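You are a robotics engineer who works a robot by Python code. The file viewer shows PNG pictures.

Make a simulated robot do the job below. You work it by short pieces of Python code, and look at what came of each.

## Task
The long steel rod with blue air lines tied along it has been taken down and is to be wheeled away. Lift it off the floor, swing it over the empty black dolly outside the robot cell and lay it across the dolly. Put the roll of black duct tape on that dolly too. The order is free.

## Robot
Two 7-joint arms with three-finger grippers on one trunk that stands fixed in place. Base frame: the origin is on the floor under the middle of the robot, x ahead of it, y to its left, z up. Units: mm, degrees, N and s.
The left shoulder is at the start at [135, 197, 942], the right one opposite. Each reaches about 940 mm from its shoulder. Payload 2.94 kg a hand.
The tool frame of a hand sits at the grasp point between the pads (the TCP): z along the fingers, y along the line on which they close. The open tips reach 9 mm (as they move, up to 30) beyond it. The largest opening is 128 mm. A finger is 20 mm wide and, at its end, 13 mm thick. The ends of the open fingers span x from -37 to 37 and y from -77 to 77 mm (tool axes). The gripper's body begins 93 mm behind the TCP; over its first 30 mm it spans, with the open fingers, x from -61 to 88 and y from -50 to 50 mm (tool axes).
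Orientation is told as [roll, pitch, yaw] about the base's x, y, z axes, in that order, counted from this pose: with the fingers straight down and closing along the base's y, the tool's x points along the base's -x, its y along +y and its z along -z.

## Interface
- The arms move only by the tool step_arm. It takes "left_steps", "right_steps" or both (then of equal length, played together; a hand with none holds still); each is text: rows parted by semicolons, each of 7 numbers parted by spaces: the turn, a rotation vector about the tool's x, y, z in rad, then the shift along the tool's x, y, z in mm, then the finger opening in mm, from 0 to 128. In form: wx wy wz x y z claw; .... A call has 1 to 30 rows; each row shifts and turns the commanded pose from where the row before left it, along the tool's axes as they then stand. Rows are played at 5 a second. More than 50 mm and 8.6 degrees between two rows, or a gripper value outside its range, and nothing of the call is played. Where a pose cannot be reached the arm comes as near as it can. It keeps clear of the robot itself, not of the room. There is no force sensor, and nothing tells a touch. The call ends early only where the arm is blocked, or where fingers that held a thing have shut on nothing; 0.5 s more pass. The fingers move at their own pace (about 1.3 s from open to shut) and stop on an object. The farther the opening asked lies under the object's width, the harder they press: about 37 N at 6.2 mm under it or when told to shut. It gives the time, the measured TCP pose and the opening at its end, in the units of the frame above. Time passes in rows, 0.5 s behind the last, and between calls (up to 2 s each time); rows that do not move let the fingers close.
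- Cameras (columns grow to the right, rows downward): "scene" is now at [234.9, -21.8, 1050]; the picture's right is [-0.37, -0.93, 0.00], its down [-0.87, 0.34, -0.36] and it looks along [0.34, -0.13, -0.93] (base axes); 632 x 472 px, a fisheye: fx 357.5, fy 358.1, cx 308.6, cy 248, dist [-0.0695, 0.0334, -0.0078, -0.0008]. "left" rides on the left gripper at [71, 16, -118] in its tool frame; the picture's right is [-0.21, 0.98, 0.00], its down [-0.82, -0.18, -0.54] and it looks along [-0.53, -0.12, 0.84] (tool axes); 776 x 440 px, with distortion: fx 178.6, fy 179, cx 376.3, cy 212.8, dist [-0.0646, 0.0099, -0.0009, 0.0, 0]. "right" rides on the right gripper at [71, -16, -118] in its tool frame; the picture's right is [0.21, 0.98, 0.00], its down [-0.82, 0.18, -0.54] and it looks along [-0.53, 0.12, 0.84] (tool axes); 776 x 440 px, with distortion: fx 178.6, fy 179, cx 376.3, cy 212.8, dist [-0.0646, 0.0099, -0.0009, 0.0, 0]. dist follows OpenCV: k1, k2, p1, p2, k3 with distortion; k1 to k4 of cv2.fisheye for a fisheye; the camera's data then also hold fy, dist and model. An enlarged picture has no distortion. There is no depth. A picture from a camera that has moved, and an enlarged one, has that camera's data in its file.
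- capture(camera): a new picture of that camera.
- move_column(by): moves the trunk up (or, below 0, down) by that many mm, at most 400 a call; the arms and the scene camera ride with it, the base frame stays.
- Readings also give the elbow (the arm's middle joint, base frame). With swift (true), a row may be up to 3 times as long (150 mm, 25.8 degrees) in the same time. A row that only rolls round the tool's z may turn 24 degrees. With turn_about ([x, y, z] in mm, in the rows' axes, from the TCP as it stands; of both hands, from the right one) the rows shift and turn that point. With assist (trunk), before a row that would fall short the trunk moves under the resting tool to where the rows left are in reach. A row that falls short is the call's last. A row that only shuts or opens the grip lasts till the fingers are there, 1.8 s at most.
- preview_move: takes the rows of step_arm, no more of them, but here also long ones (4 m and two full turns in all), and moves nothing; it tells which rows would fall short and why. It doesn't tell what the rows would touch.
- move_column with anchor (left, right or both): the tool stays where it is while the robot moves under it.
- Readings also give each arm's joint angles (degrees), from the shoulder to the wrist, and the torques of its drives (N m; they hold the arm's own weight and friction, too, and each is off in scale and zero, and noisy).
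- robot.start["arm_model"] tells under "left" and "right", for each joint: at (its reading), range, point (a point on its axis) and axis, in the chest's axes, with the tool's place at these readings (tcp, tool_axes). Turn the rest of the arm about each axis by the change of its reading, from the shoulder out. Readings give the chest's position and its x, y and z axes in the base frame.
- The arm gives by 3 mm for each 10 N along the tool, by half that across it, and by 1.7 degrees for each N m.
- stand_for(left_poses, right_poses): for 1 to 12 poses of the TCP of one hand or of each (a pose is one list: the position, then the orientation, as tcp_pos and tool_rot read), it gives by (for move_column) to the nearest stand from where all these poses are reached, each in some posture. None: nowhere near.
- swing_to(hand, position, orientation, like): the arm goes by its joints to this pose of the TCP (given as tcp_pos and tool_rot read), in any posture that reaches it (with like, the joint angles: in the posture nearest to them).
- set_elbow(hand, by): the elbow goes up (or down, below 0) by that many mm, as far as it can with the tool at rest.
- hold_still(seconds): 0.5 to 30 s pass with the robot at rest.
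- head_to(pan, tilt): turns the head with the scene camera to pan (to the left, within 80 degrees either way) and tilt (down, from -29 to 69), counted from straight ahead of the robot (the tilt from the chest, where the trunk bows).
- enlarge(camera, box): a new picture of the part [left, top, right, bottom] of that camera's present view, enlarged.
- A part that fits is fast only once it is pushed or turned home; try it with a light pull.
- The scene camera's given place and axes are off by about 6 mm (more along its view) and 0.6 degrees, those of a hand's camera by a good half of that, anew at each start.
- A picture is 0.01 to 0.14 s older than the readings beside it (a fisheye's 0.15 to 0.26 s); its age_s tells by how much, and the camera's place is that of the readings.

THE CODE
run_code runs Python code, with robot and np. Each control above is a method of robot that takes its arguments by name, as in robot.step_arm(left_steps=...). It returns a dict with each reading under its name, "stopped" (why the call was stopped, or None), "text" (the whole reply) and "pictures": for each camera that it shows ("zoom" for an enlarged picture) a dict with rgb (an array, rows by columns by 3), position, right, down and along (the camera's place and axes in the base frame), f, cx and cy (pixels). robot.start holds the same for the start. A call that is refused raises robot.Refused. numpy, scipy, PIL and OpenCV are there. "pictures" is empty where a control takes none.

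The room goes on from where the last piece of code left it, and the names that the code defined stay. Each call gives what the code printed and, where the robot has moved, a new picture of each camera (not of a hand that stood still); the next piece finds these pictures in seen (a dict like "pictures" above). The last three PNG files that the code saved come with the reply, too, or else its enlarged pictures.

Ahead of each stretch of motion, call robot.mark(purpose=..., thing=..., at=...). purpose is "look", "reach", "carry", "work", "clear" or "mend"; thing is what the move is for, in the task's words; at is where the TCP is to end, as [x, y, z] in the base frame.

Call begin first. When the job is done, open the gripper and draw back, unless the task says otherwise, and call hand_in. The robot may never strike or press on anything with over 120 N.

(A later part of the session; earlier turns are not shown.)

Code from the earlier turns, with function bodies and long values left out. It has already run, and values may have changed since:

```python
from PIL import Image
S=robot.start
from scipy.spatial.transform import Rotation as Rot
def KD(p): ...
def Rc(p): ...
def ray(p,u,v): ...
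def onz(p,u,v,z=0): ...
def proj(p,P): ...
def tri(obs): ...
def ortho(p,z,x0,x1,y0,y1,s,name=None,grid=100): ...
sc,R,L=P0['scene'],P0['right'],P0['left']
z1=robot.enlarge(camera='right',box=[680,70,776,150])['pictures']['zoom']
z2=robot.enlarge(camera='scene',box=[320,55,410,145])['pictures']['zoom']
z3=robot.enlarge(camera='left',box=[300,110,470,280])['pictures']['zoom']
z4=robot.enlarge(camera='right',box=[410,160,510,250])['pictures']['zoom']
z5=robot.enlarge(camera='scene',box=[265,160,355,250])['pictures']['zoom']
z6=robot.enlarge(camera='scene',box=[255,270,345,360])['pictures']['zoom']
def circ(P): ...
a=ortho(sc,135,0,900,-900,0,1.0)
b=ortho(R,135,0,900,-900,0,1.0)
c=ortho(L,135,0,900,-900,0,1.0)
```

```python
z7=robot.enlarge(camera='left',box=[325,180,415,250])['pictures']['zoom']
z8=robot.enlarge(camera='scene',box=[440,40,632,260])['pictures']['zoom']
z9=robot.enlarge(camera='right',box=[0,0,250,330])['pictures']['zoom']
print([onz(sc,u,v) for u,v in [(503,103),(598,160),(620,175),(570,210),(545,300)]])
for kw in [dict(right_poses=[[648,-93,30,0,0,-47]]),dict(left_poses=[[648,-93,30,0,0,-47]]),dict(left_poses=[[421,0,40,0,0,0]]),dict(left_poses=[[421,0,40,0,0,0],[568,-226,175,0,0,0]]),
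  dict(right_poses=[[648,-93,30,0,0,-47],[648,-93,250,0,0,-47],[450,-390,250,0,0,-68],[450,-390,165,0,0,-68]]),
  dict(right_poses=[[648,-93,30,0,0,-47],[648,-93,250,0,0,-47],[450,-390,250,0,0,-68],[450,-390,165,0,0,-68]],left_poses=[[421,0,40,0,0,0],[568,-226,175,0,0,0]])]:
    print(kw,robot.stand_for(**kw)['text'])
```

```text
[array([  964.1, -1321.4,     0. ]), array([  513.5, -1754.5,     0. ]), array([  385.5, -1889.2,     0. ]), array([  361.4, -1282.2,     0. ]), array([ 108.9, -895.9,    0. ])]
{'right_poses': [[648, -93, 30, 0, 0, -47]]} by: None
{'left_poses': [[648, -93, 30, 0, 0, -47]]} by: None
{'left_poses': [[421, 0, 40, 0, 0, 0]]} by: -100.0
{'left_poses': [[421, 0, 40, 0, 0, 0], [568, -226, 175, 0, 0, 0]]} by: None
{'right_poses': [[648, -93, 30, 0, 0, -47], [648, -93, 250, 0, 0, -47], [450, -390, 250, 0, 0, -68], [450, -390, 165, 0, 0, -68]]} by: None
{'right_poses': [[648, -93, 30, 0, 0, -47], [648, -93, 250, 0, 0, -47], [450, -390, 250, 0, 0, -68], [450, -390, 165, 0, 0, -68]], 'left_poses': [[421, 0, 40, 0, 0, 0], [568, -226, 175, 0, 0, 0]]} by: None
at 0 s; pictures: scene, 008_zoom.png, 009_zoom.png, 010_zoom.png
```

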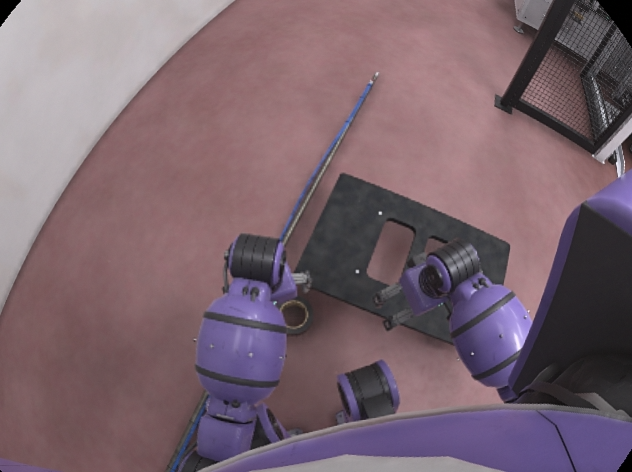

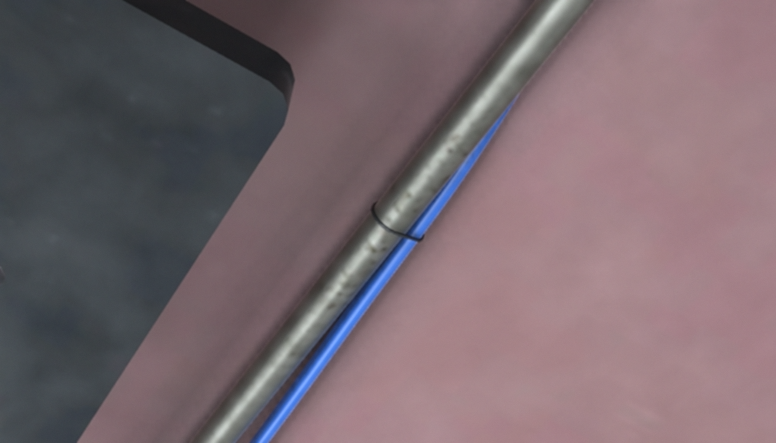

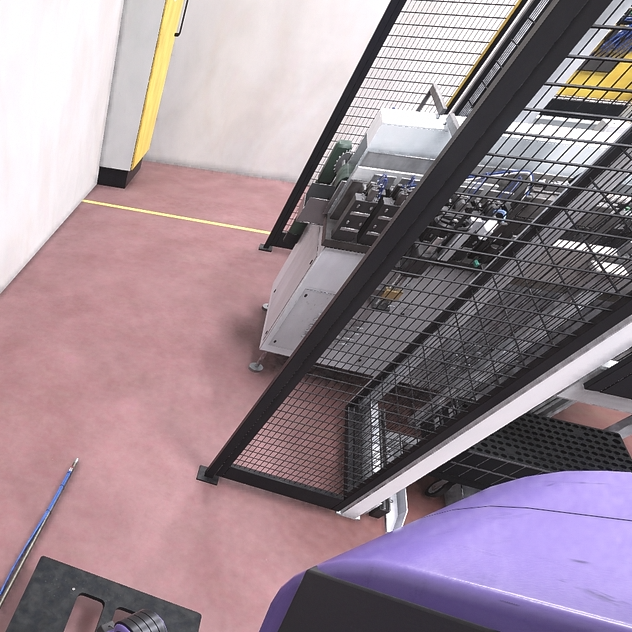

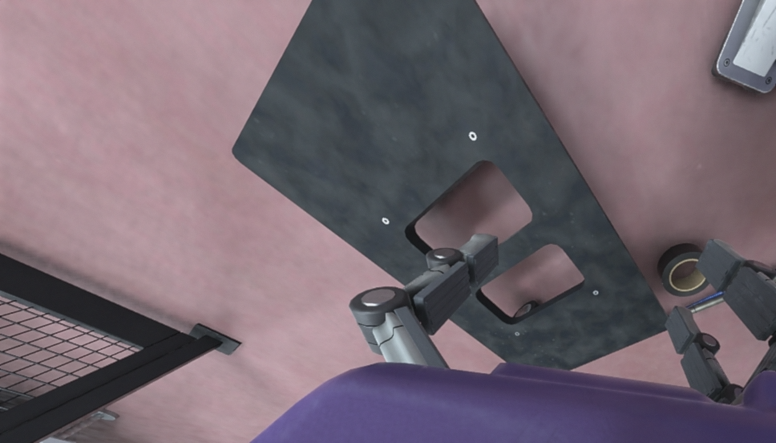

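```python
R0=np.diag([-1.,1,-1])
def Rm(rpy): return Rot.from_euler('xyz',rpy,degrees=True).as_matrix()@R0
def rpy(Rt): return Rot.from_matrix(Rt@R0.T).as_euler('xyz',degrees=True)
def sf(hand,poses):
    return robot.stand_for(**{hand+'_poses':[[float(x) for x in p] for p in poses]})['by']
for hand in('right','left'):
  for roll in (0,5,10,15,20,30):
    print(hand,roll,[(pitch,sf(hand,[[648,-93,30,roll,pitch,-47]])) for pitch in (0,-5,-10,-20)])
u=np.array([np.cos(np.radians(-47)),np.sin(np.radians(-47)),0]);C=np.array([648,-93,30.])
for hand in('right','left'):
    print(hand,[(s,sf(hand,[[*(C+u*s),0,0,-47]])) for s in (-20,-40,-60,-80,-100,-150,-200)])
```

```text
right 0 [(0, None), (-5, None), (-10, None), (-20, None)]
right 5 [(0, None), (-5, None), (-10, None), (-20, None)]
right 10 [(0, None), (-5, None), (-10, None), (-20, None)]
right 15 [(0, None), (-5, None), (-10, None), (-20, None)]
right 20 [(0, None), (-5, None), (-10, None), (-20, None)]
right 30 [(0, None), (-5, None), (-10, None), (-20, None)]
left 0 [(0, None), (-5, None), (-10, None), (-20, None)]
left 5 [(0, None), (-5, None), (-10, None), (-20, None)]
left 10 [(0, None), (-5, None), (-10, None), (-20, None)]
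left 15 [(0, None), (-5, None), (-10, None), (-20, None)]
left 20 [(0, None), (-5, None), (-10, None), (-20, None)]
left 30 [(0, None), (-5, None), (-10, None), (-20, None)]
right [(-20, None), (-40, None), (-60, None), (-80, None), (-100, None), (-150, None), (-200, None)]
left [(-20, None), (-40, None), (-60, None), (-80, None), (-100, None), (-150, None), (-200, None)]
at 0 s; pictures: scene
```

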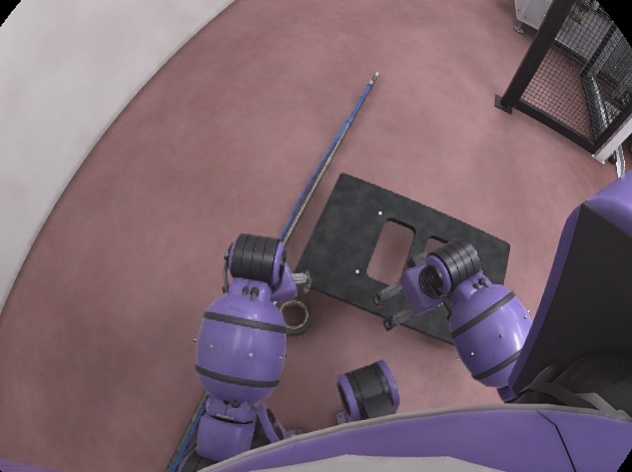

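```python
for z in (30,100,170,250):
    print(z,[(x,sf('left',[[x,100,z,0,0,0]])) for x in (300,400,450,500,550,600,650,700)])
def rows_between(p0,Ra,p1,Rb,n,w):
    rv=Rot.from_matrix(Ra.T@Rb).as_rotvec()/n; out=[];Rk=Ra.copy()
    for i in range(n):
        d=Rk.T@(np.array(p1,float)-np.array(p0,float))/n
        out.append([*rv,*d,w]);Rk=Rk@Rot.from_rotvec(rv).as_matrix()
    return out
def txt(rows): return '; '.join(' '.join(f'{v:.5f}' for v in r) for r in rows)
for hand in ('left','right'):
  for o in ([0,0,-47],[15,0,-47]):
    r=robot.preview_move(**{hand+'_steps':txt(rows_between(S[hand+'_tcp_pos'],Rm(S[hand+'_tool_rot']),C,Rm(o),14,60))})
    print(hand,o,r['text'])
```

```text
30 [(300, None), (400, -100.0), (450, -100.0), (500, -100.0), (550, None), (600, None), (650, None), (700, None)]
100 [(300, None), (400, -100.0), (450, -100.0), (500, -100.0), (550, -100.0), (600, -100.0), (650, None), (700, None)]
170 [(300, None), (400, -100.0), (450, -100.0), (500, -100.0), (550, -100.0), (600, -100.0), (650, -100.0), (700, None)]
250 [(300, 100.0), (400, 0.0), (450, 0.0), (500, -100.0), (550, -100.0), (600, -100.0), (650, -100.0), (700, -100.0)]
left [0, 0, -47] left hand would fall short: row 8, 9, 10, 11, 12, 13, 14 (row 8: the arm is stretched; short by 14.0 mm and 2.0 degrees; no clear posture reaches the last pose from here; with assist the robot looks for a place from which the rows are in reach)
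left [15, 0, -47] left hand would fall short: row 8, 9, 10, 11, 12, 13, 14 (row 8: the arm is stretched; short by 16.0 mm and 2.0 degrees; no clear posture reaches the last pose from here; with assist the robot looks for a place from which the rows are in reach)
right [0, 0, -47] right hand would fall short: row 9, 10, 11, 12, 13, 14 (row 9: the arm would meet the robot's body; short by 15.0 mm and 1.0 degrees; no clear posture reaches the last pose from here; with assist the robot looks for a place from which the rows are in reach)
right [15, 0, -47] right hand would fall short: row 10, 11, 12, 13, 14 (row 10: the arm would meet the robot's body; short by 30.0 mm and 3.0 degrees; no clear posture reaches the last pose from here; with assist the robot looks for a place from which the rows are in reach)
at 0 s; pictures: scene
```

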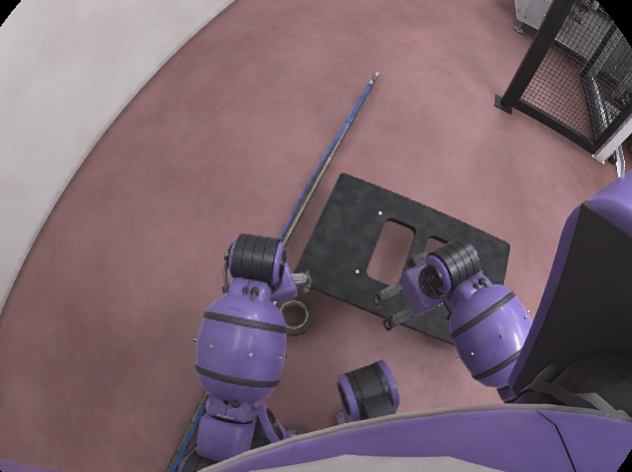

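```python
robot.mark(purpose='reach',thing='roll of black duct tape',at=[421,-3,46])
r=robot.move_column(by=-90)
print(r['text'])
if not r['stopped'] and r['right_tcp_pos'][2]>225:
    r=robot.move_column(by=r['trunk travel left (down, up)'][0],anchor='right')
    print(r['text'])
cur=r
```

```text
time: 1.7
left_tcp_pos: [411.3, -12.0, 264.5]
left_tool_rot: [0.0, -0.2, 0.1]
left_gripper_width: 127.8
left_joint angles: [43.3, 11.8, -31.6, 106.5, 3.0, -99.4, 44.4]
left_joint torques: [8.98, -2.85, 1.21, 13.13, 0.01, -0.01, -0.06]
left_elbow: [172.4, 221.6, 477.2]
right_tcp_pos: [300.2, -284.9, 252.8]
right_tool_rot: [-0.1, 0.1, 0.0]
right_gripper_width: 128.0
right_joint angles: [8.2, 23.2, 3.2, 122.2, 18.4, -83.0, 11.6]
right_joint torques: [-4.05, 7.4, 2.66, 11.06, 0.09, 0.09, 0.0]
right_elbow: [-25.0, -340.6, 563.3]
trunk travel left (down, up): [-75.0, 473.0]
chest position: [137.3, 0.8, 863.3]
chest axes: [[0.6899, 0.0, -0.7239], [0.0, 1.0, 0.0], [0.7239, 0.0, 0.6899]]
head pan, tilt: [-21.7, 68.8]
time: 3.0
left_tcp_pos: [414.1, -11.4, 240.0]
left_tool_rot: [0.0, -0.2, 0.1]
left_gripper_width: 127.8
left_joint angles: [44.8, 14.6, -34.2, 107.1, 5.2, -98.9, 47.8]
left_joint torques: [9.02, -2.44, 1.47, 13.04, -0.07, -0.02, -0.01]
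left_elbow: [183.9, 234.6, 456.3]
right_tcp_pos: [300.6, -285.0, 250.8]
right_tool_rot: [-0.1, 0.1, 0.0]
right_gripper_width: 128.0
right_joint angles: [7.3, 23.7, 4.2, 126.3, 19.2, -85.4, 12.3]
right_joint torques: [-4.7, 7.47, 2.69, 10.94, 0.08, 0.06, 0.02]
right_elbow: [-24.5, -343.2, 544.5]
right hand out of reach, approached as far as the arm can: row 1
trunk travel left (down, up): [-51.0, 496.0]
chest position: [143.9, -0.6, 840.8]
chest axes: [[0.68, 0.0, -0.7332], [0.0, 1.0, 0.0], [0.7332, 0.0, 0.68]]
head pan, tilt: [-21.7, 68.8]
at 3 s; pictures: scene, right, left
```

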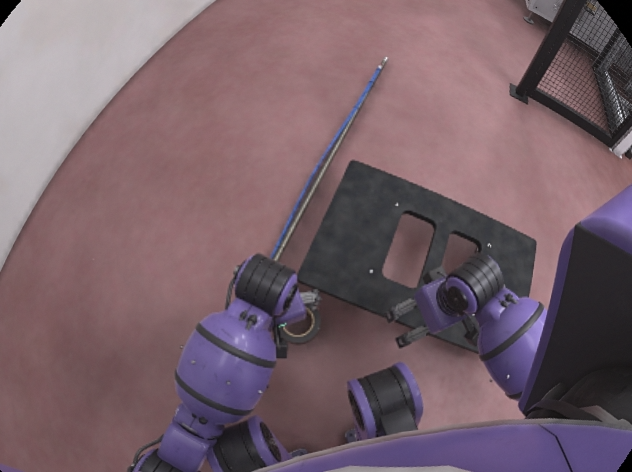

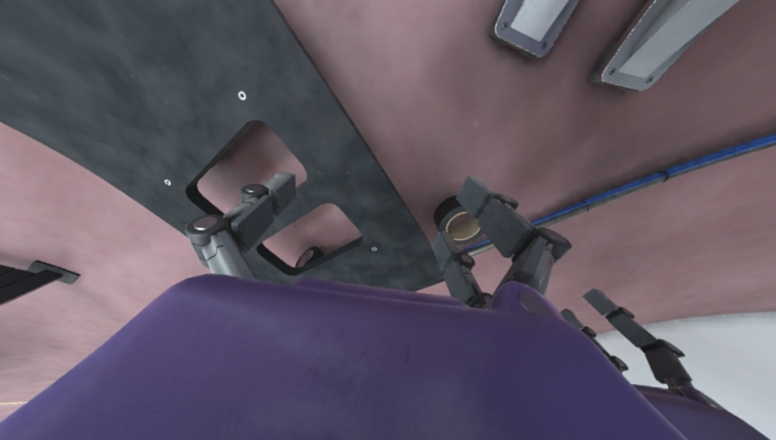

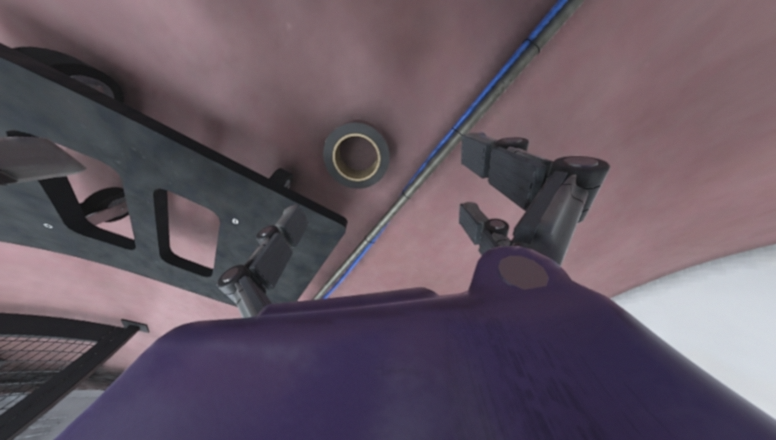

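```python
P1=dict(seen)
r=robot.move_column(by=-51);cur=r
print(r['text'])
```

```text
time: 4.2
left_tcp_pos: [411.3, -12.8, 189.3]
left_tool_rot: [0.0, -0.2, 0.1]
left_gripper_width: 127.8
left_joint angles: [45.7, 17.1, -37.3, 105.7, 7.0, -96.2, 51.3]
left_joint torques: [9.94, -2.2, 1.94, 13.27, -0.15, -0.1, 0.0]
left_elbow: [195.7, 246.3, 422.3]
right_tcp_pos: [299.5, -284.7, 200.7]
right_tool_rot: [-0.1, 0.3, 0.0]
right_gripper_width: 128.0
right_joint angles: [6.6, 27.7, 0.8, 124.5, 19.9, -81.1, 16.5]
right_joint torques: [-4.98, 9.3, 3.47, 10.71, 0.2, 0.12, 0.01]
right_elbow: [-16.7, -365.0, 521.7]
trunk travel left (down, up): [0.0, 547.0]
chest position: [152.2, -1.0, 804.1]
chest axes: [[0.6749, 0.0, -0.738], [0.0, 1.0, 0.0], [0.738, 0.0, 0.6749]]
head pan, tilt: [-21.7, 68.8]
at 4 s; pictures: scene, right, left
```

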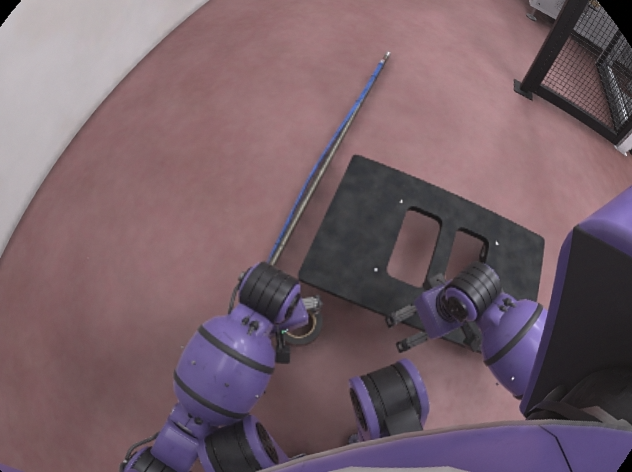

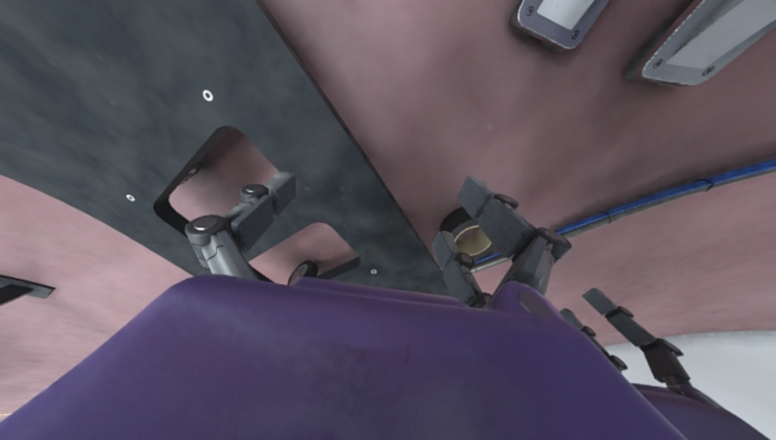

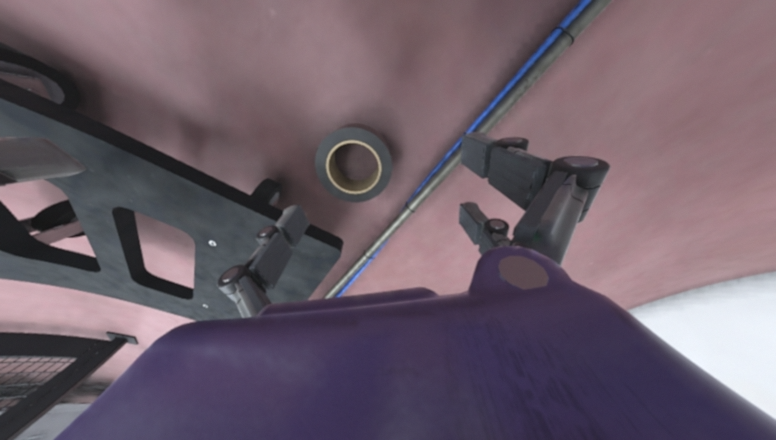

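```python
P2=dict(seen)
ortho(P2['left'],48,330,510,-140,40,0.25,'t.png',grid=20)
def pose(h,st=None):
    st=st or cur
    return np.array(st[h+'_tcp_pos'],float),Rm(st[h+'_tool_rot'])
def to_rows(p0,Ra,seq):
    out=[]
    for p,Rb,w in seq:
        out.append([*Rot.from_matrix(Ra.T@Rb).as_rotvec(),*(Ra.T@(np.array(p,float)-p0)),w]);p0=np.array(p,float);Ra=Rb
    return out
def lin(p0,Ra,wps):
    seq=[]
    for p,o,w,n in wps:
        p=np.array(p,float);Rb=Rm(o) if np.ndim(o)==1 else o;rv=Rot.from_matrix(Ra.T@Rb).as_rotvec()
        for i in range(1,n+1): seq.append((p0+(p-p0)*i/n,Ra@Rot.from_rotvec(rv*i/n).as_matrix(),w))
        p0,Ra=p,Rb
    return seq
def prev(h,wps):
    p0,Ra=pose(h);r=robot.preview_move(**{h+'_steps':txt(to_rows(p0,Ra,lin(p0,Ra,wps)))});return r['text']
for tgt in ([568,-228],[548,-207],[528,-186]):
    print(tgt,prev('left',[([421,-3,46],[0,0,0],56,4),([421,-3,220],[0,0,0],56,4),([*tgt,220],[0,0,0],56,6),([*tgt,181],[0,0,0],56,2)]))
for roll in (0,5,10,15,20):
    print(roll,prev('right',[([560,-260,300],[0,0,-30],56,7),([640,-105,200],[roll,0,-47],56,5),([648,-93,30],[roll,0,-47],56,10)]))
for roll in (0,10,20):
    print('L',roll,prev('left',[([640,-105,200],[roll,0,-47],56,7),([648,-93,30],[roll,0,-47],56,10)]))
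```

```text
[568, -228] every row is in reach
[548, -207] every row is in reach
[528, -186] every row is in reach
0 right hand would fall short: row 10, 11, 12, 18, 19, 20, 21, 22 (row 10: the arm would meet the robot's body; short by 25.0 mm and 2.0 degrees; no clear posture reaches the last pose from here; with assist the robot looks for a place from which the rows are in reach)
5 right hand would fall short: row 10, 11, 12, 18, 19, 20, 21, 22 (row 10: the arm would meet the robot's body; short by 6.0 mm and 1.0 degrees; no clear posture reaches the last pose from here; with assist the robot looks for a place from which the rows are in reach)
10 right hand would fall short: row 11, 12, 17, 18, 19, 20, 21, 22 (row 11: the arm would meet the robot's body; short by 18.0 mm and 2.0 degrees; no clear posture reaches the last pose from here; with assist the robot looks for a place from which the rows are in reach)
15 right hand would fall short: row 12, 14, 15, 16, 17, 18, 19, 20, 21, 22 (row 12: the arm would meet the robot's body; short by 9.0 mm and 1.0 degrees; no clear posture reaches the last pose from here; with assist the robot looks for a place from which the rows are in reach)
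20 right hand would fall short: row 18, 19, 20, 21, 22 (row 18: the arm would meet the robot's body; short by 17.0 mm and 0.0 degrees; no clear posture reaches the last pose from here; with assist the robot looks for a place from which the rows are in reach)
L 0 left hand would fall short: row 13, 14, 15, 16, 17 (row 13: the arm would meet the robot's body; short by 4.0 mm and 0.0 degrees; no clear posture reaches the last pose from here; with assist the robot looks for a place from which the rows are in reach)
L 10 left hand would fall short: row 14, 15, 16, 17 (row 14: the arm would meet the robot's body; short by 11.0 mm and 0.0 degrees; no clear posture reaches the last pose from here; with assist the robot looks for a place from which the rows are in reach)
L 20 left hand would fall short: row 14, 15, 16, 17 (row 14: the arm is stretched; short by 15.0 mm and 0.0 degrees; no clear posture reaches the last pose from here; with assist the robot looks for a place from which the rows are in reach)
at 4 s; pictures: scene, t.png
```

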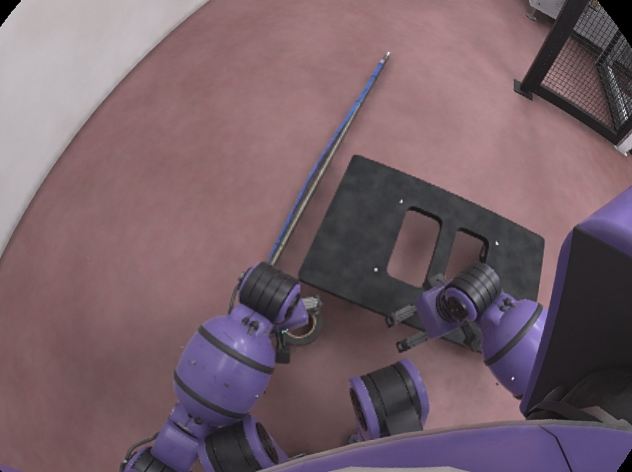

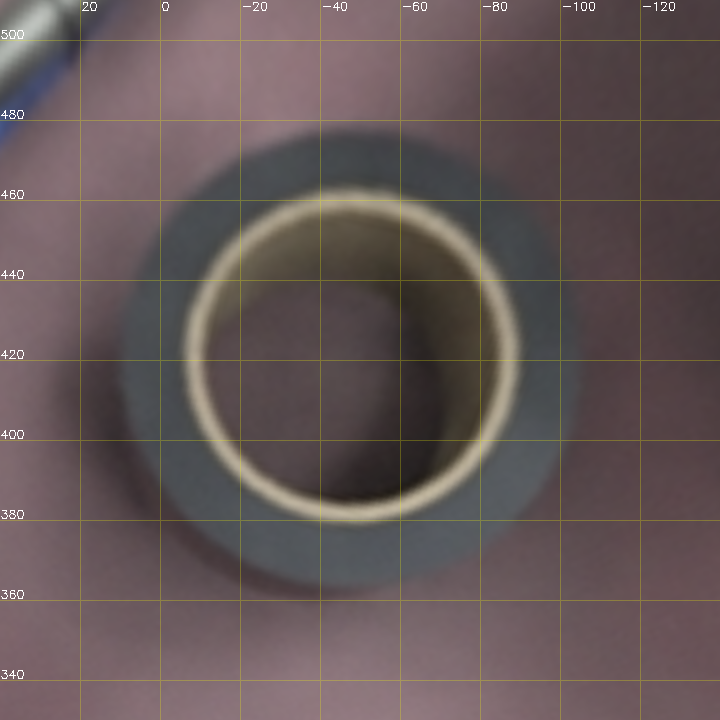

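```python
import time
t0=time.time()
for hand in('right','left'):
  for roll in (0,10,20,30,40):
    print(hand,roll,[(pitch,sf(hand,[[648,-93,30,roll,pitch,-47]])) for pitch in (10,0,-10,-20,-30,-40)])
for hand in('right','left'):
  for roll in (0,10,20):
    print(hand,roll,[(s,sf(hand,[[*(C+u*s),roll,0,-47]])) for s in (60,30,-20,-40,-60,-80,-100,-150,-200)])
print(time.time()-t0)
```

```text
right 0 [(10, None), (0, None), (-10, None), (-20, None), (-30, None), (-40, None)]
right 10 [(10, None), (0, None), (-10, None), (-20, None), (-30, None), (-40, None)]
right 20 [(10, None), (0, None), (-10, None), (-20, None), (-30, None), (-40, None)]
right 30 [(10, None), (0, None), (-10, None), (-20, 0.0), (-30, None), (-40, None)]
right 40 [(10, None), (0, None), (-10, None), (-20, None), (-30, None), (-40, None)]
left 0 [(10, None), (0, None), (-10, None), (-20, None), (-30, None), (-40, None)]
left 10 [(10, None), (0, None), (-10, None), (-20, None), (-30, None), (-40, None)]
left 20 [(10, None), (0, None), (-10, None), (-20, None), (-30, None), (-40, None)]
left 30 [(10, None), (0, None), (-10, None), (-20, None), (-30, None), (-40, None)]
left 40 [(10, None), (0, None), (-10, None), (-20, None), (-30, None), (-40, None)]
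right 0 [(60, None), (30, None), (-20, None), (-40, None), (-60, None), (-80, None), (-100, None), (-150, None), (-200, None)]
right 10 [(60, None), (30, None), (-20, None), (-40, None), (-60, None), (-80, None), (-100, None), (-150, None), (-200, None)]
right 20 [(60, None), (30, None), (-20, None), (-40, None), (-60, None), (-80, None), (-100, None), (-150, None), (-200, None)]
left 0 [(60, None), (30, None), (-20, None), (-40, None), (-60, None), (-80, None), (-100, None), (-150, 0.0), (-200, 0.0)]
left 10 [(60, None), (30, None), (-20, None), (-40, None), (-60, None), (-80, None), (-100, None), (-150, 0.0), (-200, 0.0)]
left 20 [(60, None), (30, None), (-20, None), (-40, None), (-60, None), (-80, None), (-100, None), (-150, 0.0), (-200, 0.0)]
8.236006259918213
at 4 s; pictures: scene
```

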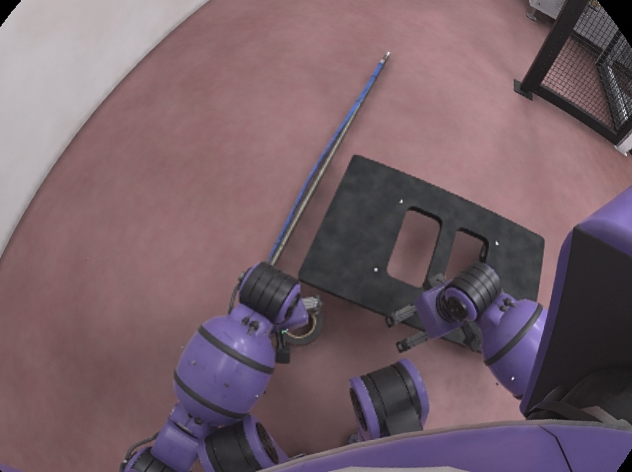

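```python
for roll in (0,5,10,15,20,25,30):
    print('mirror',roll,[(pitch,sf('left',[[648,93,30,-roll,pitch,47]])) for pitch in (0,-3,-6,-10,-20)])
for roll in (0,5,10,15,20):
    print('mirror',roll,[(s,sf('left',[[*((C+u*s)*[1,-1,1]),-roll,0,47]])) for s in (30,-10,-20,-40,-60,-80,-100,-150)])
for roll in (0,5,10,15,20):
    print('L',roll,prev('left',[([600,130,200],[-roll,0,47],56,7),([648,93,30],[-roll,0,47],56,17)]))
```

```text
mirror 0 [(0, None), (-3, None), (-6, None), (-10, None), (-20, None)]
mirror 5 [(0, None), (-3, None), (-6, None), (-10, None), (-20, None)]
mirror 10 [(0, None), (-3, None), (-6, None), (-10, None), (-20, None)]
mirror 15 [(0, None), (-3, None), (-6, 0.0), (-10, 0.0), (-20, 0.0)]
mirror 20 [(0, None), (-3, 0.0), (-6, 0.0), (-10, 0.0), (-20, 0.0)]
mirror 25 [(0, 0.0), (-3, 0.0), (-6, 0.0), (-10, 0.0), (-20, 0.0)]
mirror 30 [(0, 0.0), (-3, 0.0), (-6, 0.0), (-10, 0.0), (-20, 0.0)]
mirror 0 [(30, None), (-10, None), (-20, None), (-40, None), (-60, None), (-80, None), (-100, None), (-150, 0.0)]
mirror 5 [(30, None), (-10, None), (-20, None), (-40, None), (-60, None), (-80, 0.0), (-100, 0.0), (-150, 0.0)]
mirror 10 [(30, None), (-10, None), (-20, None), (-40, None), (-60, 0.0), (-80, 0.0), (-100, 0.0), (-150, 0.0)]
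mirror 15 [(30, None), (-10, None), (-20, None), (-40, 0.0), (-60, 0.0), (-80, 0.0), (-100, 0.0), (-150, 0.0)]
mirror 20 [(30, None), (-10, 0.0), (-20, 0.0), (-40, 0.0), (-60, 0.0), (-80, 0.0), (-100, 0.0), (-150, 0.0)]
L 0 every row is in reach
L 5 every row is in reach
L 10 every row is in reach
L 15 every row is in reach
L 20 every row is in reach
at 4 s; pictures: scene
```

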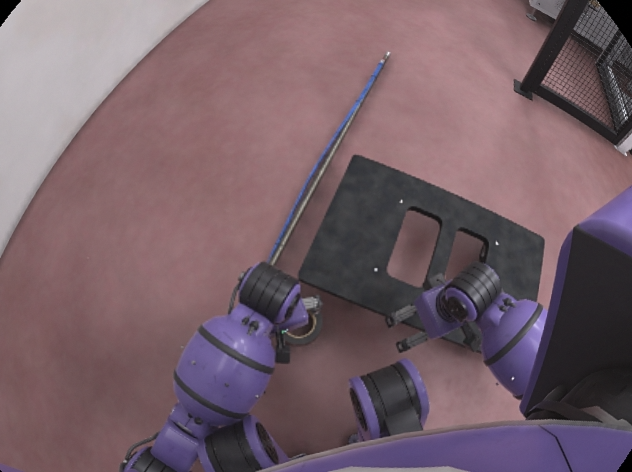

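```python
for roll in (0,5,10,15):
    print('L',roll,prev('left',[([600,130,200],[-roll,0,47],56,7),([648,93,40],[-roll,0,47],56,8),([648,93,-35],[-roll,0,47],56,15)])[:170])
AM=S['arm_model']
def fk(h,q,st=None):
    st=st or cur;m=AM[h];Rr=np.eye(3);t=np.zeros(3);pts=[];axs=[]
    for a,p,q0,qi in zip(m['axis'],m['point'],m['at'],q):
        a=np.array(a);p=np.array(p);pts.append(Rr@p+t);axs.append(Rr@a)
        Rj=Rot.from_rotvec(a/np.linalg.norm(a)*np.radians(qi-q0)).as_matrix();t=t+Rr@(p-Rj@p);Rr=Rr@Rj
    Cc=np.array(st['chest axes']).T;c=np.array(st['chest position'])
    return Cc@(Rr@np.array(m['tcp'])+t)+c,Cc@Rr@np.array(m['tool_axes']).T,np.array(pts)@Cc.T+c,np.array(axs)@Cc.T
for h in('left','right'):
    f=fk(h,cur[h+'_joint angles']);print(f[0],rpy(f[1]));print(f[2])
```

```text
L 0 left hand would fall short: row 20, 21, 22, 23, 24, 25, 26, 27, 28, 29, 30 (row 20: the arm is stretched; short by 5.0 mm and 0.0 degrees; no clear posture reaches the la
L 5 left hand would fall short: row 22, 23, 24, 25, 26, 27, 28, 29, 30 (row 22: the arm is stretched; short by 5.0 mm and 0.0 degrees; no clear posture reaches the last pose 
L 10 left hand would fall short: row 25, 26, 27, 28, 29, 30 (row 25: the arm is stretched; short by 4.0 mm and 0.0 degrees; no clear posture reaches the last pose from here; w
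L 15 left hand would fall short: row 26, 27, 28, 29, 30 (row 26: the arm is stretched; short by 5.0 mm and 0.0 degrees; no clear posture reaches the last pose from here; with 
[412.4 -13.2 188.3] [ 0.1 -0.2  0.1]
[[165.7 124.6 789.3]
 [180.7 195.7 782.2]
 [179.6 218.  675.3]
 [197.3 247.  420.8]
 [269.4 163.4 401.5]
 [411.7 -13.7 426.3]
 [411.9 -13.5 371.2]]
[ 299.5 -285.3  201.4] [-0.1  0.  -0. ]
[[ 165.7 -126.6  789.3]
 [ 167.5 -199.5  787.6]
 [ 105.  -250.1  713.6]
 [ -17.3 -367.4  520.8]
 [  83.3 -348.8  475.1]
 [ 299.7 -284.9  439.5]
 [ 299.6 -284.9  384.4]]
at 4 s; pictures: scene
```

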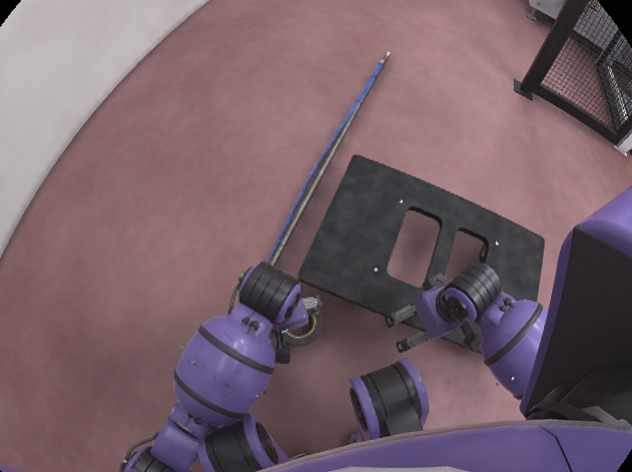

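```python
zk=robot.enlarge(camera='scene',box=[180,300,450,472])['pictures']['zoom']
zr=robot.enlarge(camera='right',box=[480,0,776,200])['pictures']['zoom']
zl=robot.enlarge(camera='left',box=[60,0,700,200])['pictures']['zoom']
```

```text
at 4 s; pictures: 336_zoom.png, 337_zoom.png, 338_zoom.png
```

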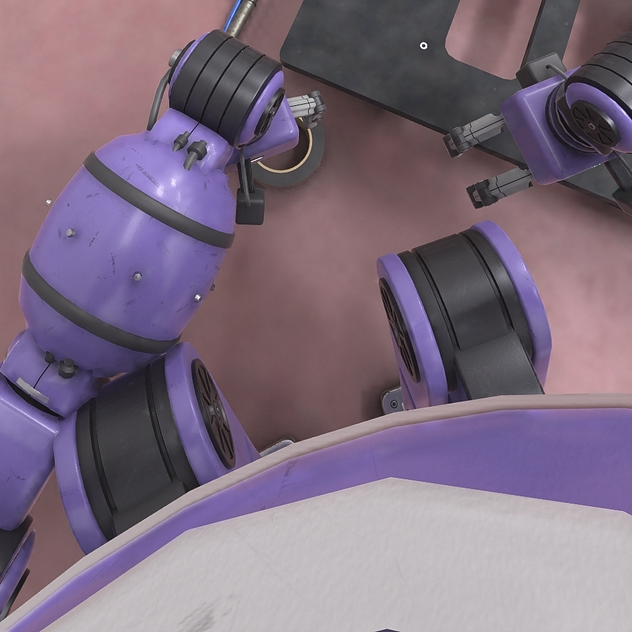

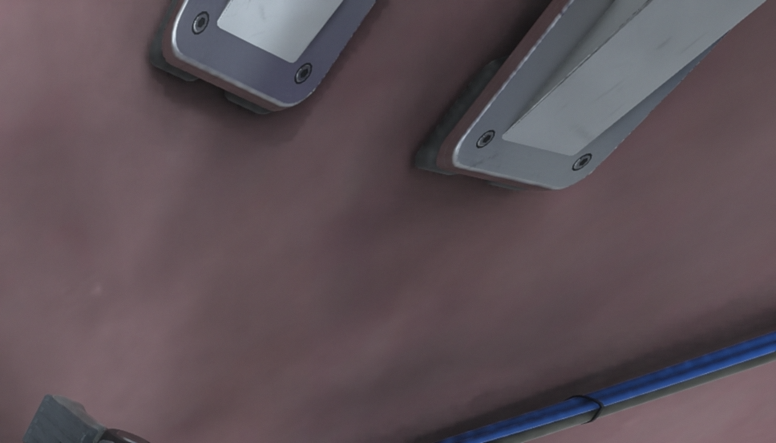

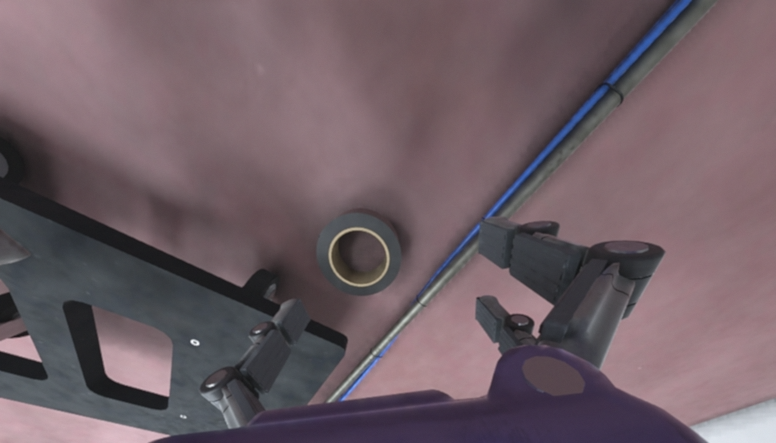

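```python
print(zk['position'])
for z in (250,300,350,400):
    print(z,'R front',onz(zk,385,255,z),onz(zk,485,222,z),'hubR',onz(zk,400,328,z),'L front',onz(zk,183,342,z),'hubL',onz(zk,213,413,z))
```

```text
[286.3 -21.8 885.9]
250 R front [259.4 -95.9 250. ] [ 251.2 -193.9  250. ] hubR [200.  -83.4 250. ] L front [260.  97. 250.] hubL [199.8  90.1 250. ]
300 R front [261.5 -90.1 300. ] [ 253.9 -180.3  300. ] hubR [206.8 -78.5 300. ] L front [262.1  87.7 300. ] hubL [206.6  81.3 300. ]
350 R front [263.6 -84.3 350. ] [ 256.7 -166.8  350. ] hubR [213.6 -73.7 350. ] L front [264.1  78.3 350. ] hubL [213.4  72.5 350. ]
400 R front [265.8 -78.4 400. ] [ 259.5 -153.3  400. ] hubR [220.4 -68.8 400. ] L front [266.2  69.  400. ] hubL [220.2  63.7 400. ]
at 4 s; pictures: none, as the robot has not moved
```

```python
from scipy.ndimage import gaussian_filter1d
def smooth(h,wps,n,rnd=20,start=None,ease=0.25):
    """wps: (pos, rpy, opening); rounded polyline, eased in and out, n rows"""
    p0,Ra=start or pose(h)
    W=np.array([[*p0,*rpy(Ra)]]+[[*p,*o] for p,o,w in wps],float);ws=[w for p,o,w in wps]
    d=np.maximum(np.linalg.norm(np.diff(W[:,:3],axis=0),axis=1),4*np.linalg.norm(np.diff(W[:,3:],axis=0),axis=1));s=np.r_[0,np.cumsum(d)]
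    N=1000;ss=np.linspace(0,s[-1],N);Q=np.stack([np.interp(ss,s,W[:,i]) for i in range(6)],1)
    if rnd and len(wps)>1:
        Q=gaussian_filter1d(np.r_[2*Q[0]-Q[:0:-1],Q,2*Q[-1]-Q[-2::-1]],rnd/s[-1]*N,axis=0)[N-1:2*N-1]
    tt=(np.arange(n)+.5)/n;v=np.minimum(1,np.minimum(tt,1-tt)/ease);f=np.cumsum(v)/v.sum()*s[-1]
    seq=[]
    for x in f:
        q=np.array([np.interp(x,ss,Q[:,i]) for i in range(6)]);k=min(max(np.searchsorted(s,x-1e-6)-1,0),len(ws)-1)
        seq.append((q[:3],Rm(q[3:]),ws[k]))
    return seq
def brief(r):
    print('stopped',r['stopped']);print('\n'.join(l for l in r['text'].split('\n') if not l.startswith(('head','chest axes'))))
def go(preview=False,**seqs):
    global cur
    kw={h+'_steps':txt(to_rows(*pose(h),q)) for h,q in seqs.items()}
    pv=robot.preview_move(**kw)['text'];print('preview:',pv)
    if preview or 'fall short' in pv: return False
    cur=robot.step_arm(**kw);brief(cur);return not cur['stopped']
g=np.array([421,-2.5,46.])
q=smooth('left',[(g,[0,0,0],56)],8)
q.append((g,Rm([0,0,0]),0))
robot.mark(purpose='reach',thing='roll of black duct tape',at=g.tolist())
go(left=q)
```

```text
preview: every row is in reach
stopped stopped in row 9 (left hand): the arm was blocked; the commanded pose is now the measured one
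time: 6.3
left_tcp_pos: [423.5, -9.8, 74.5]
left_tool_rot: [0.1, 0.8, 0.1]
left_gripper_width: 50.9
left_joint angles: [49.1, 15.1, -37.9, 82.0, 8.4, -76.9, 49.2]
left_joint torques: [9.89, -1.47, 2.37, 12.34, -0.11, -0.14, 0.0]
left_elbow: [216.5, 228.8, 421.5]
right_tcp_pos: [299.2, -284.8, 201.3]
right_tool_rot: [-0.1, 0.2, 0.0]
right_gripper_width: 128.0
right_joint angles: [6.7, 27.6, 0.8, 124.2, 19.9, -80.9, 16.4]
right_joint torques: [-6.35, 9.01, 3.25, 11.31, 0.11, 0.1, 0.03]
right_elbow: [-16.7, -365.0, 521.7]
left joints allow a turn about the tool's z of: [220.0, 0.0]
trunk travel left (down, up): [-1.0, 546.0]
chest position: [152.3, -1.0, 804.5]
stopped in row 9 (left hand): the arm was blocked; the commanded pose is now the measured one
at 6 s; pictures: scene, left
```

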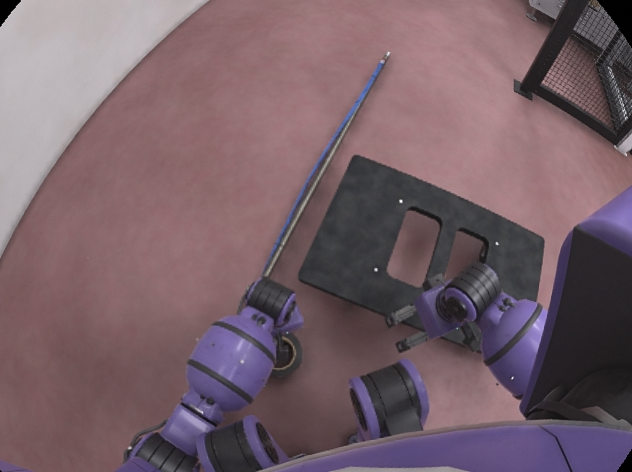

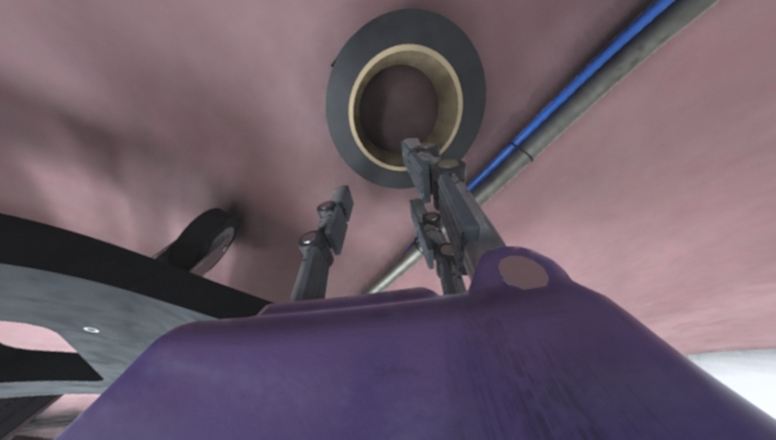

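```python
P3=dict(seen)
print(P3['left']['position'],P3['left']['along']*100)
ortho(P3['left'],48,260,500,-120,120,0.33,'t.png',grid=20)
za=robot.enlarge(camera='left',box=[260,0,560,290])['pictures']['zoom']
zb=robot.enlarge(camera='right',box=[400,130,600,320])['pictures']['zoom']
Image.fromarray(za['rgb']).save('za.png');Image.fromarray(zb['rgb']).save('zb.png')
```

```text
[354.6   7.7 193.6] [ 51.6 -11.6 -84.9]
at 7 s; pictures: t.png, za.png, zb.png
```

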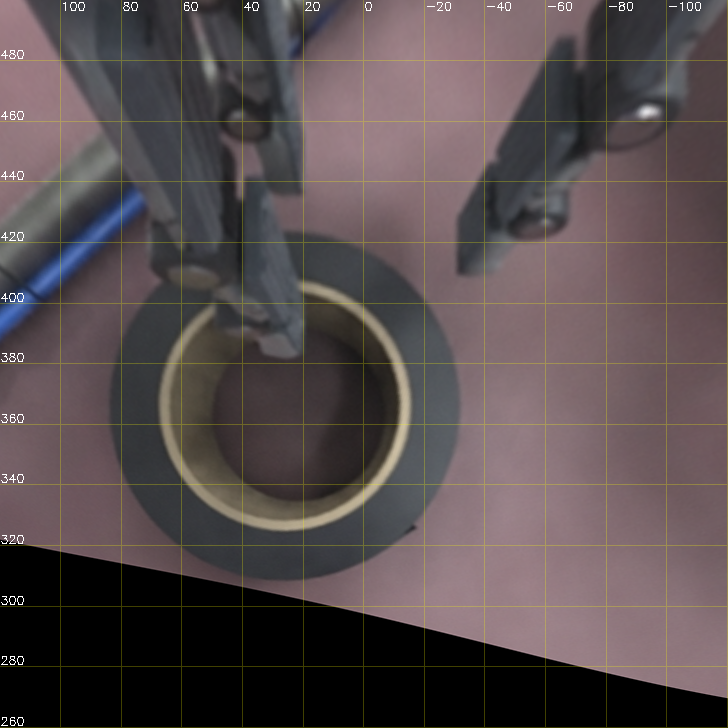

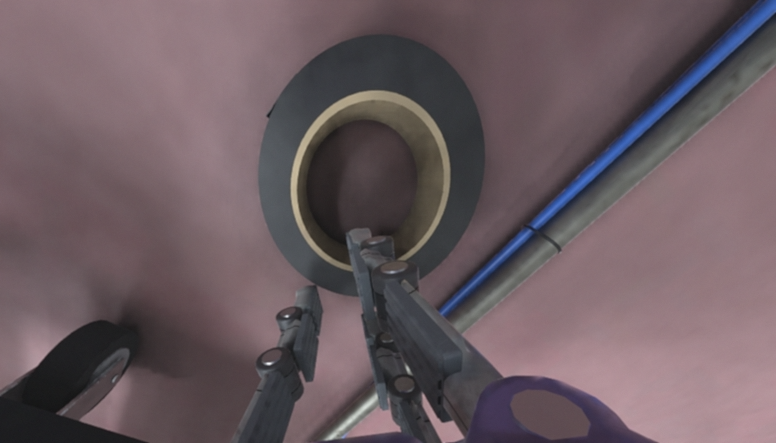

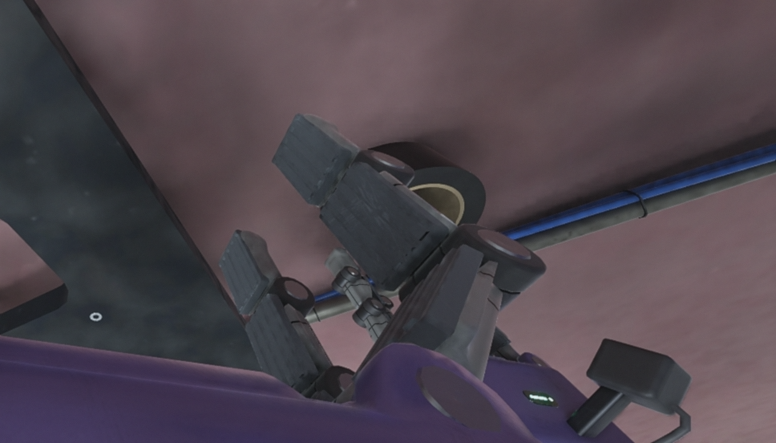

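```python
r=robot.capture(camera='left');print(r['text']);pl=r['pictures']['left'];print(pl['position'],pl['along']*100)
ortho(pl,48,260,500,-120,120,0.33,'t.png',grid=20)
ps=robot.capture(camera='scene')['pictures']['scene']
a=ortho(P2['scene'],12,0,1400,-900,600,2.0);b=ortho(ps,12,0,1400,-900,600,2.0)
Image.fromarray(np.hstack([a,b])).save('a.png')
print(onz(za,549,243,14))
```

```text
taken
[354.5   7.6 196. ] [ 51.6 -11.4 -84.9]
[428.9 147.8  14. ]
at 7 s; pictures: t.png, a.png
```

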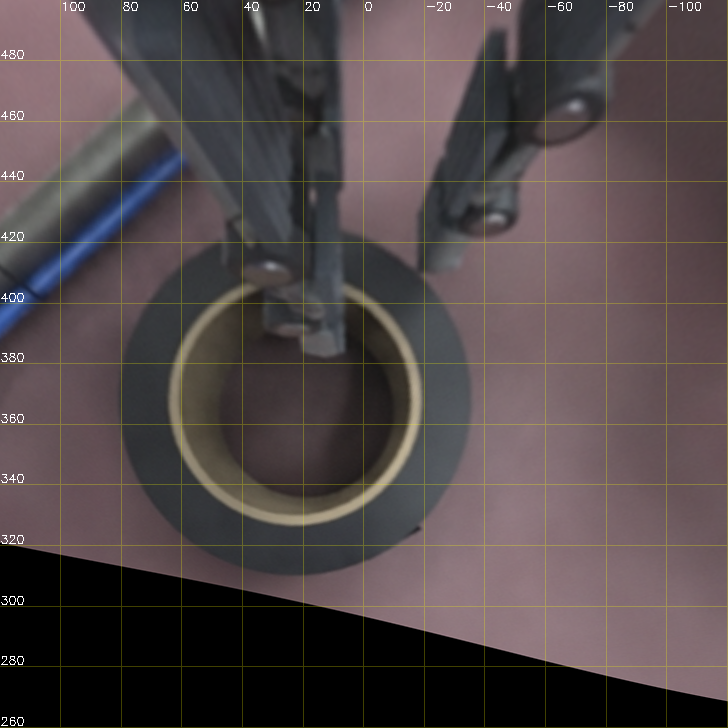

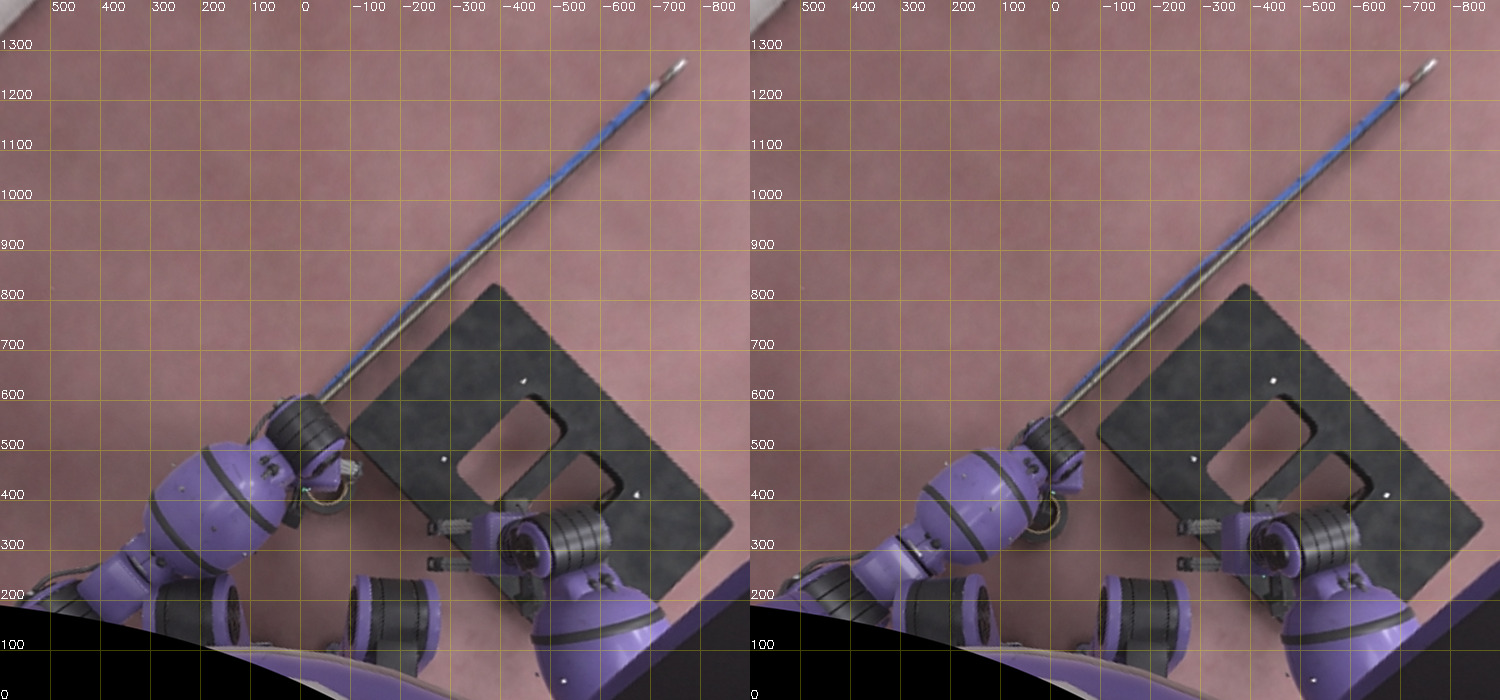

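```python
print(prev('left',[([423,-8,100],[0,0,0],128,2),([369,22,90],[0,0,0],128,3),([369,22,25],[0,0,0],128,3),([375,22,210],[0,0,0],128,5),([555,-260,210],[0,0,0],128,8),([555,-260,160],[0,0,0],128,3)]))
robot.mark(purpose='mend',thing='roll of black duct tape',at=[369,22,90])
q=smooth('left',[([423,-9,102],[0,0,0],128),([369,21,90],[0,0,0],128)],7,rnd=6)
go(left=q)
```

```text
every row is in reach
preview: every row is in reach
stopped stopped in row 1 (left hand): the held thing left the tool; the commanded pose is now the measured one
time: 7.2
left_tcp_pos: [424.2, -8.4, 74.8]
left_tool_rot: [0.2, 0.8, 0.1]
left_gripper_width: 0.0
left_joint angles: [49.9, 16.4, -39.8, 82.4, 9.7, -77.0, 51.1]
left_joint torques: [10.33, -2.06, 2.9, 12.84, 0.09, 0.01, -0.06]
left_elbow: [222.6, 235.8, 421.5]
right_tcp_pos: [299.1, -284.9, 201.3]
right_tool_rot: [-0.1, 0.2, 0.0]
right_gripper_width: 128.0
right_joint angles: [6.6, 27.7, 0.8, 124.3, 19.9, -81.0, 16.4]
right_joint torques: [-6.3, 9.41, 3.22, 11.16, 0.13, -0.01, 0.06]
right_elbow: [-16.7, -365.0, 521.7]
left joints allow a turn about the tool's z of: [220.0, -10.0]
trunk travel left (down, up): [0.0, 547.0]
chest position: [152.2, -1.0, 804.2]
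stopped in row 1 (left hand): the held thing left the tool; the commanded pose is now the measured one
at 7 s; pictures: scene, left
```

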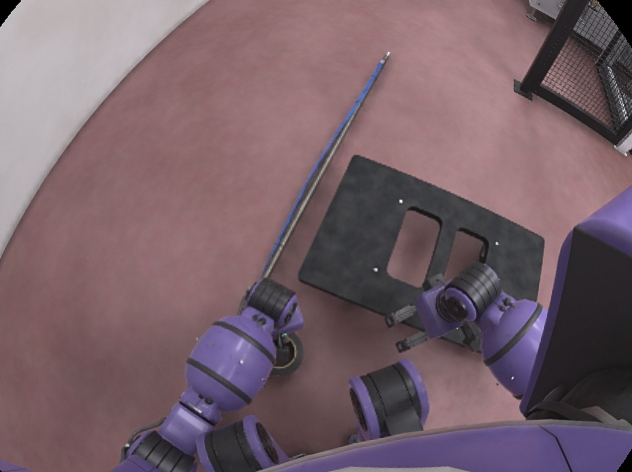

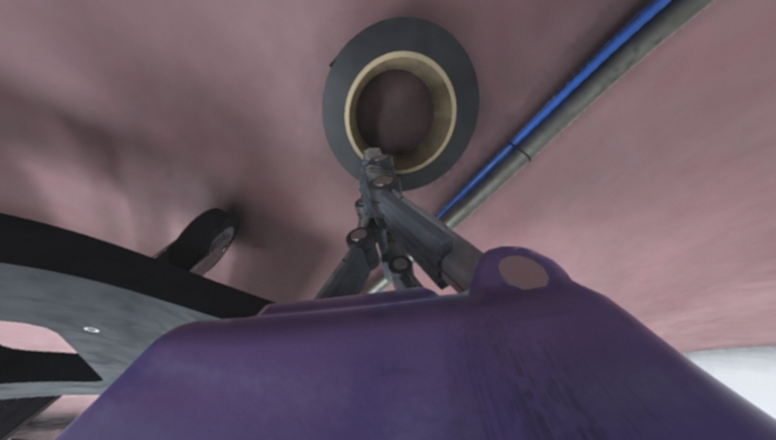

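```python
P4=dict(seen);st4=cur
ortho(P4['left'],48,260,500,-120,120,0.33,'t0.png',grid=20)
robot.mark(purpose='mend',thing='roll of black duct tape',at=[370,20,90])
q=smooth('left',[([424,-8,102],[0,0,0],128),([370,20,90],[0,0,0],128)],8,rnd=6)
go(left=q)
pl=robot.capture(camera='left')['pictures']['left']
ortho(pl,48,260,500,-120,120,0.33,'t.png',grid=20);
```

```text
preview: every row is in reach
stopped None
time: 9.7
left_tcp_pos: [369.3, 19.2, 90.3]
left_tool_rot: [-0.1, -0.1, 0.0]
left_gripper_width: 128.1
left_joint angles: [47.3, 26.8, -50.5, 94.1, 12.3, -76.8, 62.4]
left_joint torques: [7.8, -0.25, 3.32, 11.99, 0.03, -0.08, -0.05]
left_elbow: [214.9, 300.5, 432.6]
right_tcp_pos: [299.1, -284.9, 201.3]
right_tool_rot: [-0.1, 0.2, 0.0]
right_gripper_width: 128.0
right_joint angles: [6.6, 27.7, 0.8, 124.2, 19.9, -80.9, 16.4]
right_joint torques: [-4.97, 8.31, 2.96, 10.94, 0.11, 0.04, 0.06]
right_elbow: [-16.7, -365.0, 521.7]
left joints allow a turn about the tool's z of: [190.0, 0.0]
trunk travel left (down, up): [0.0, 547.0]
chest position: [152.3, -1.0, 804.4]
at 10 s; pictures: scene, left, t0.png, t.png
```

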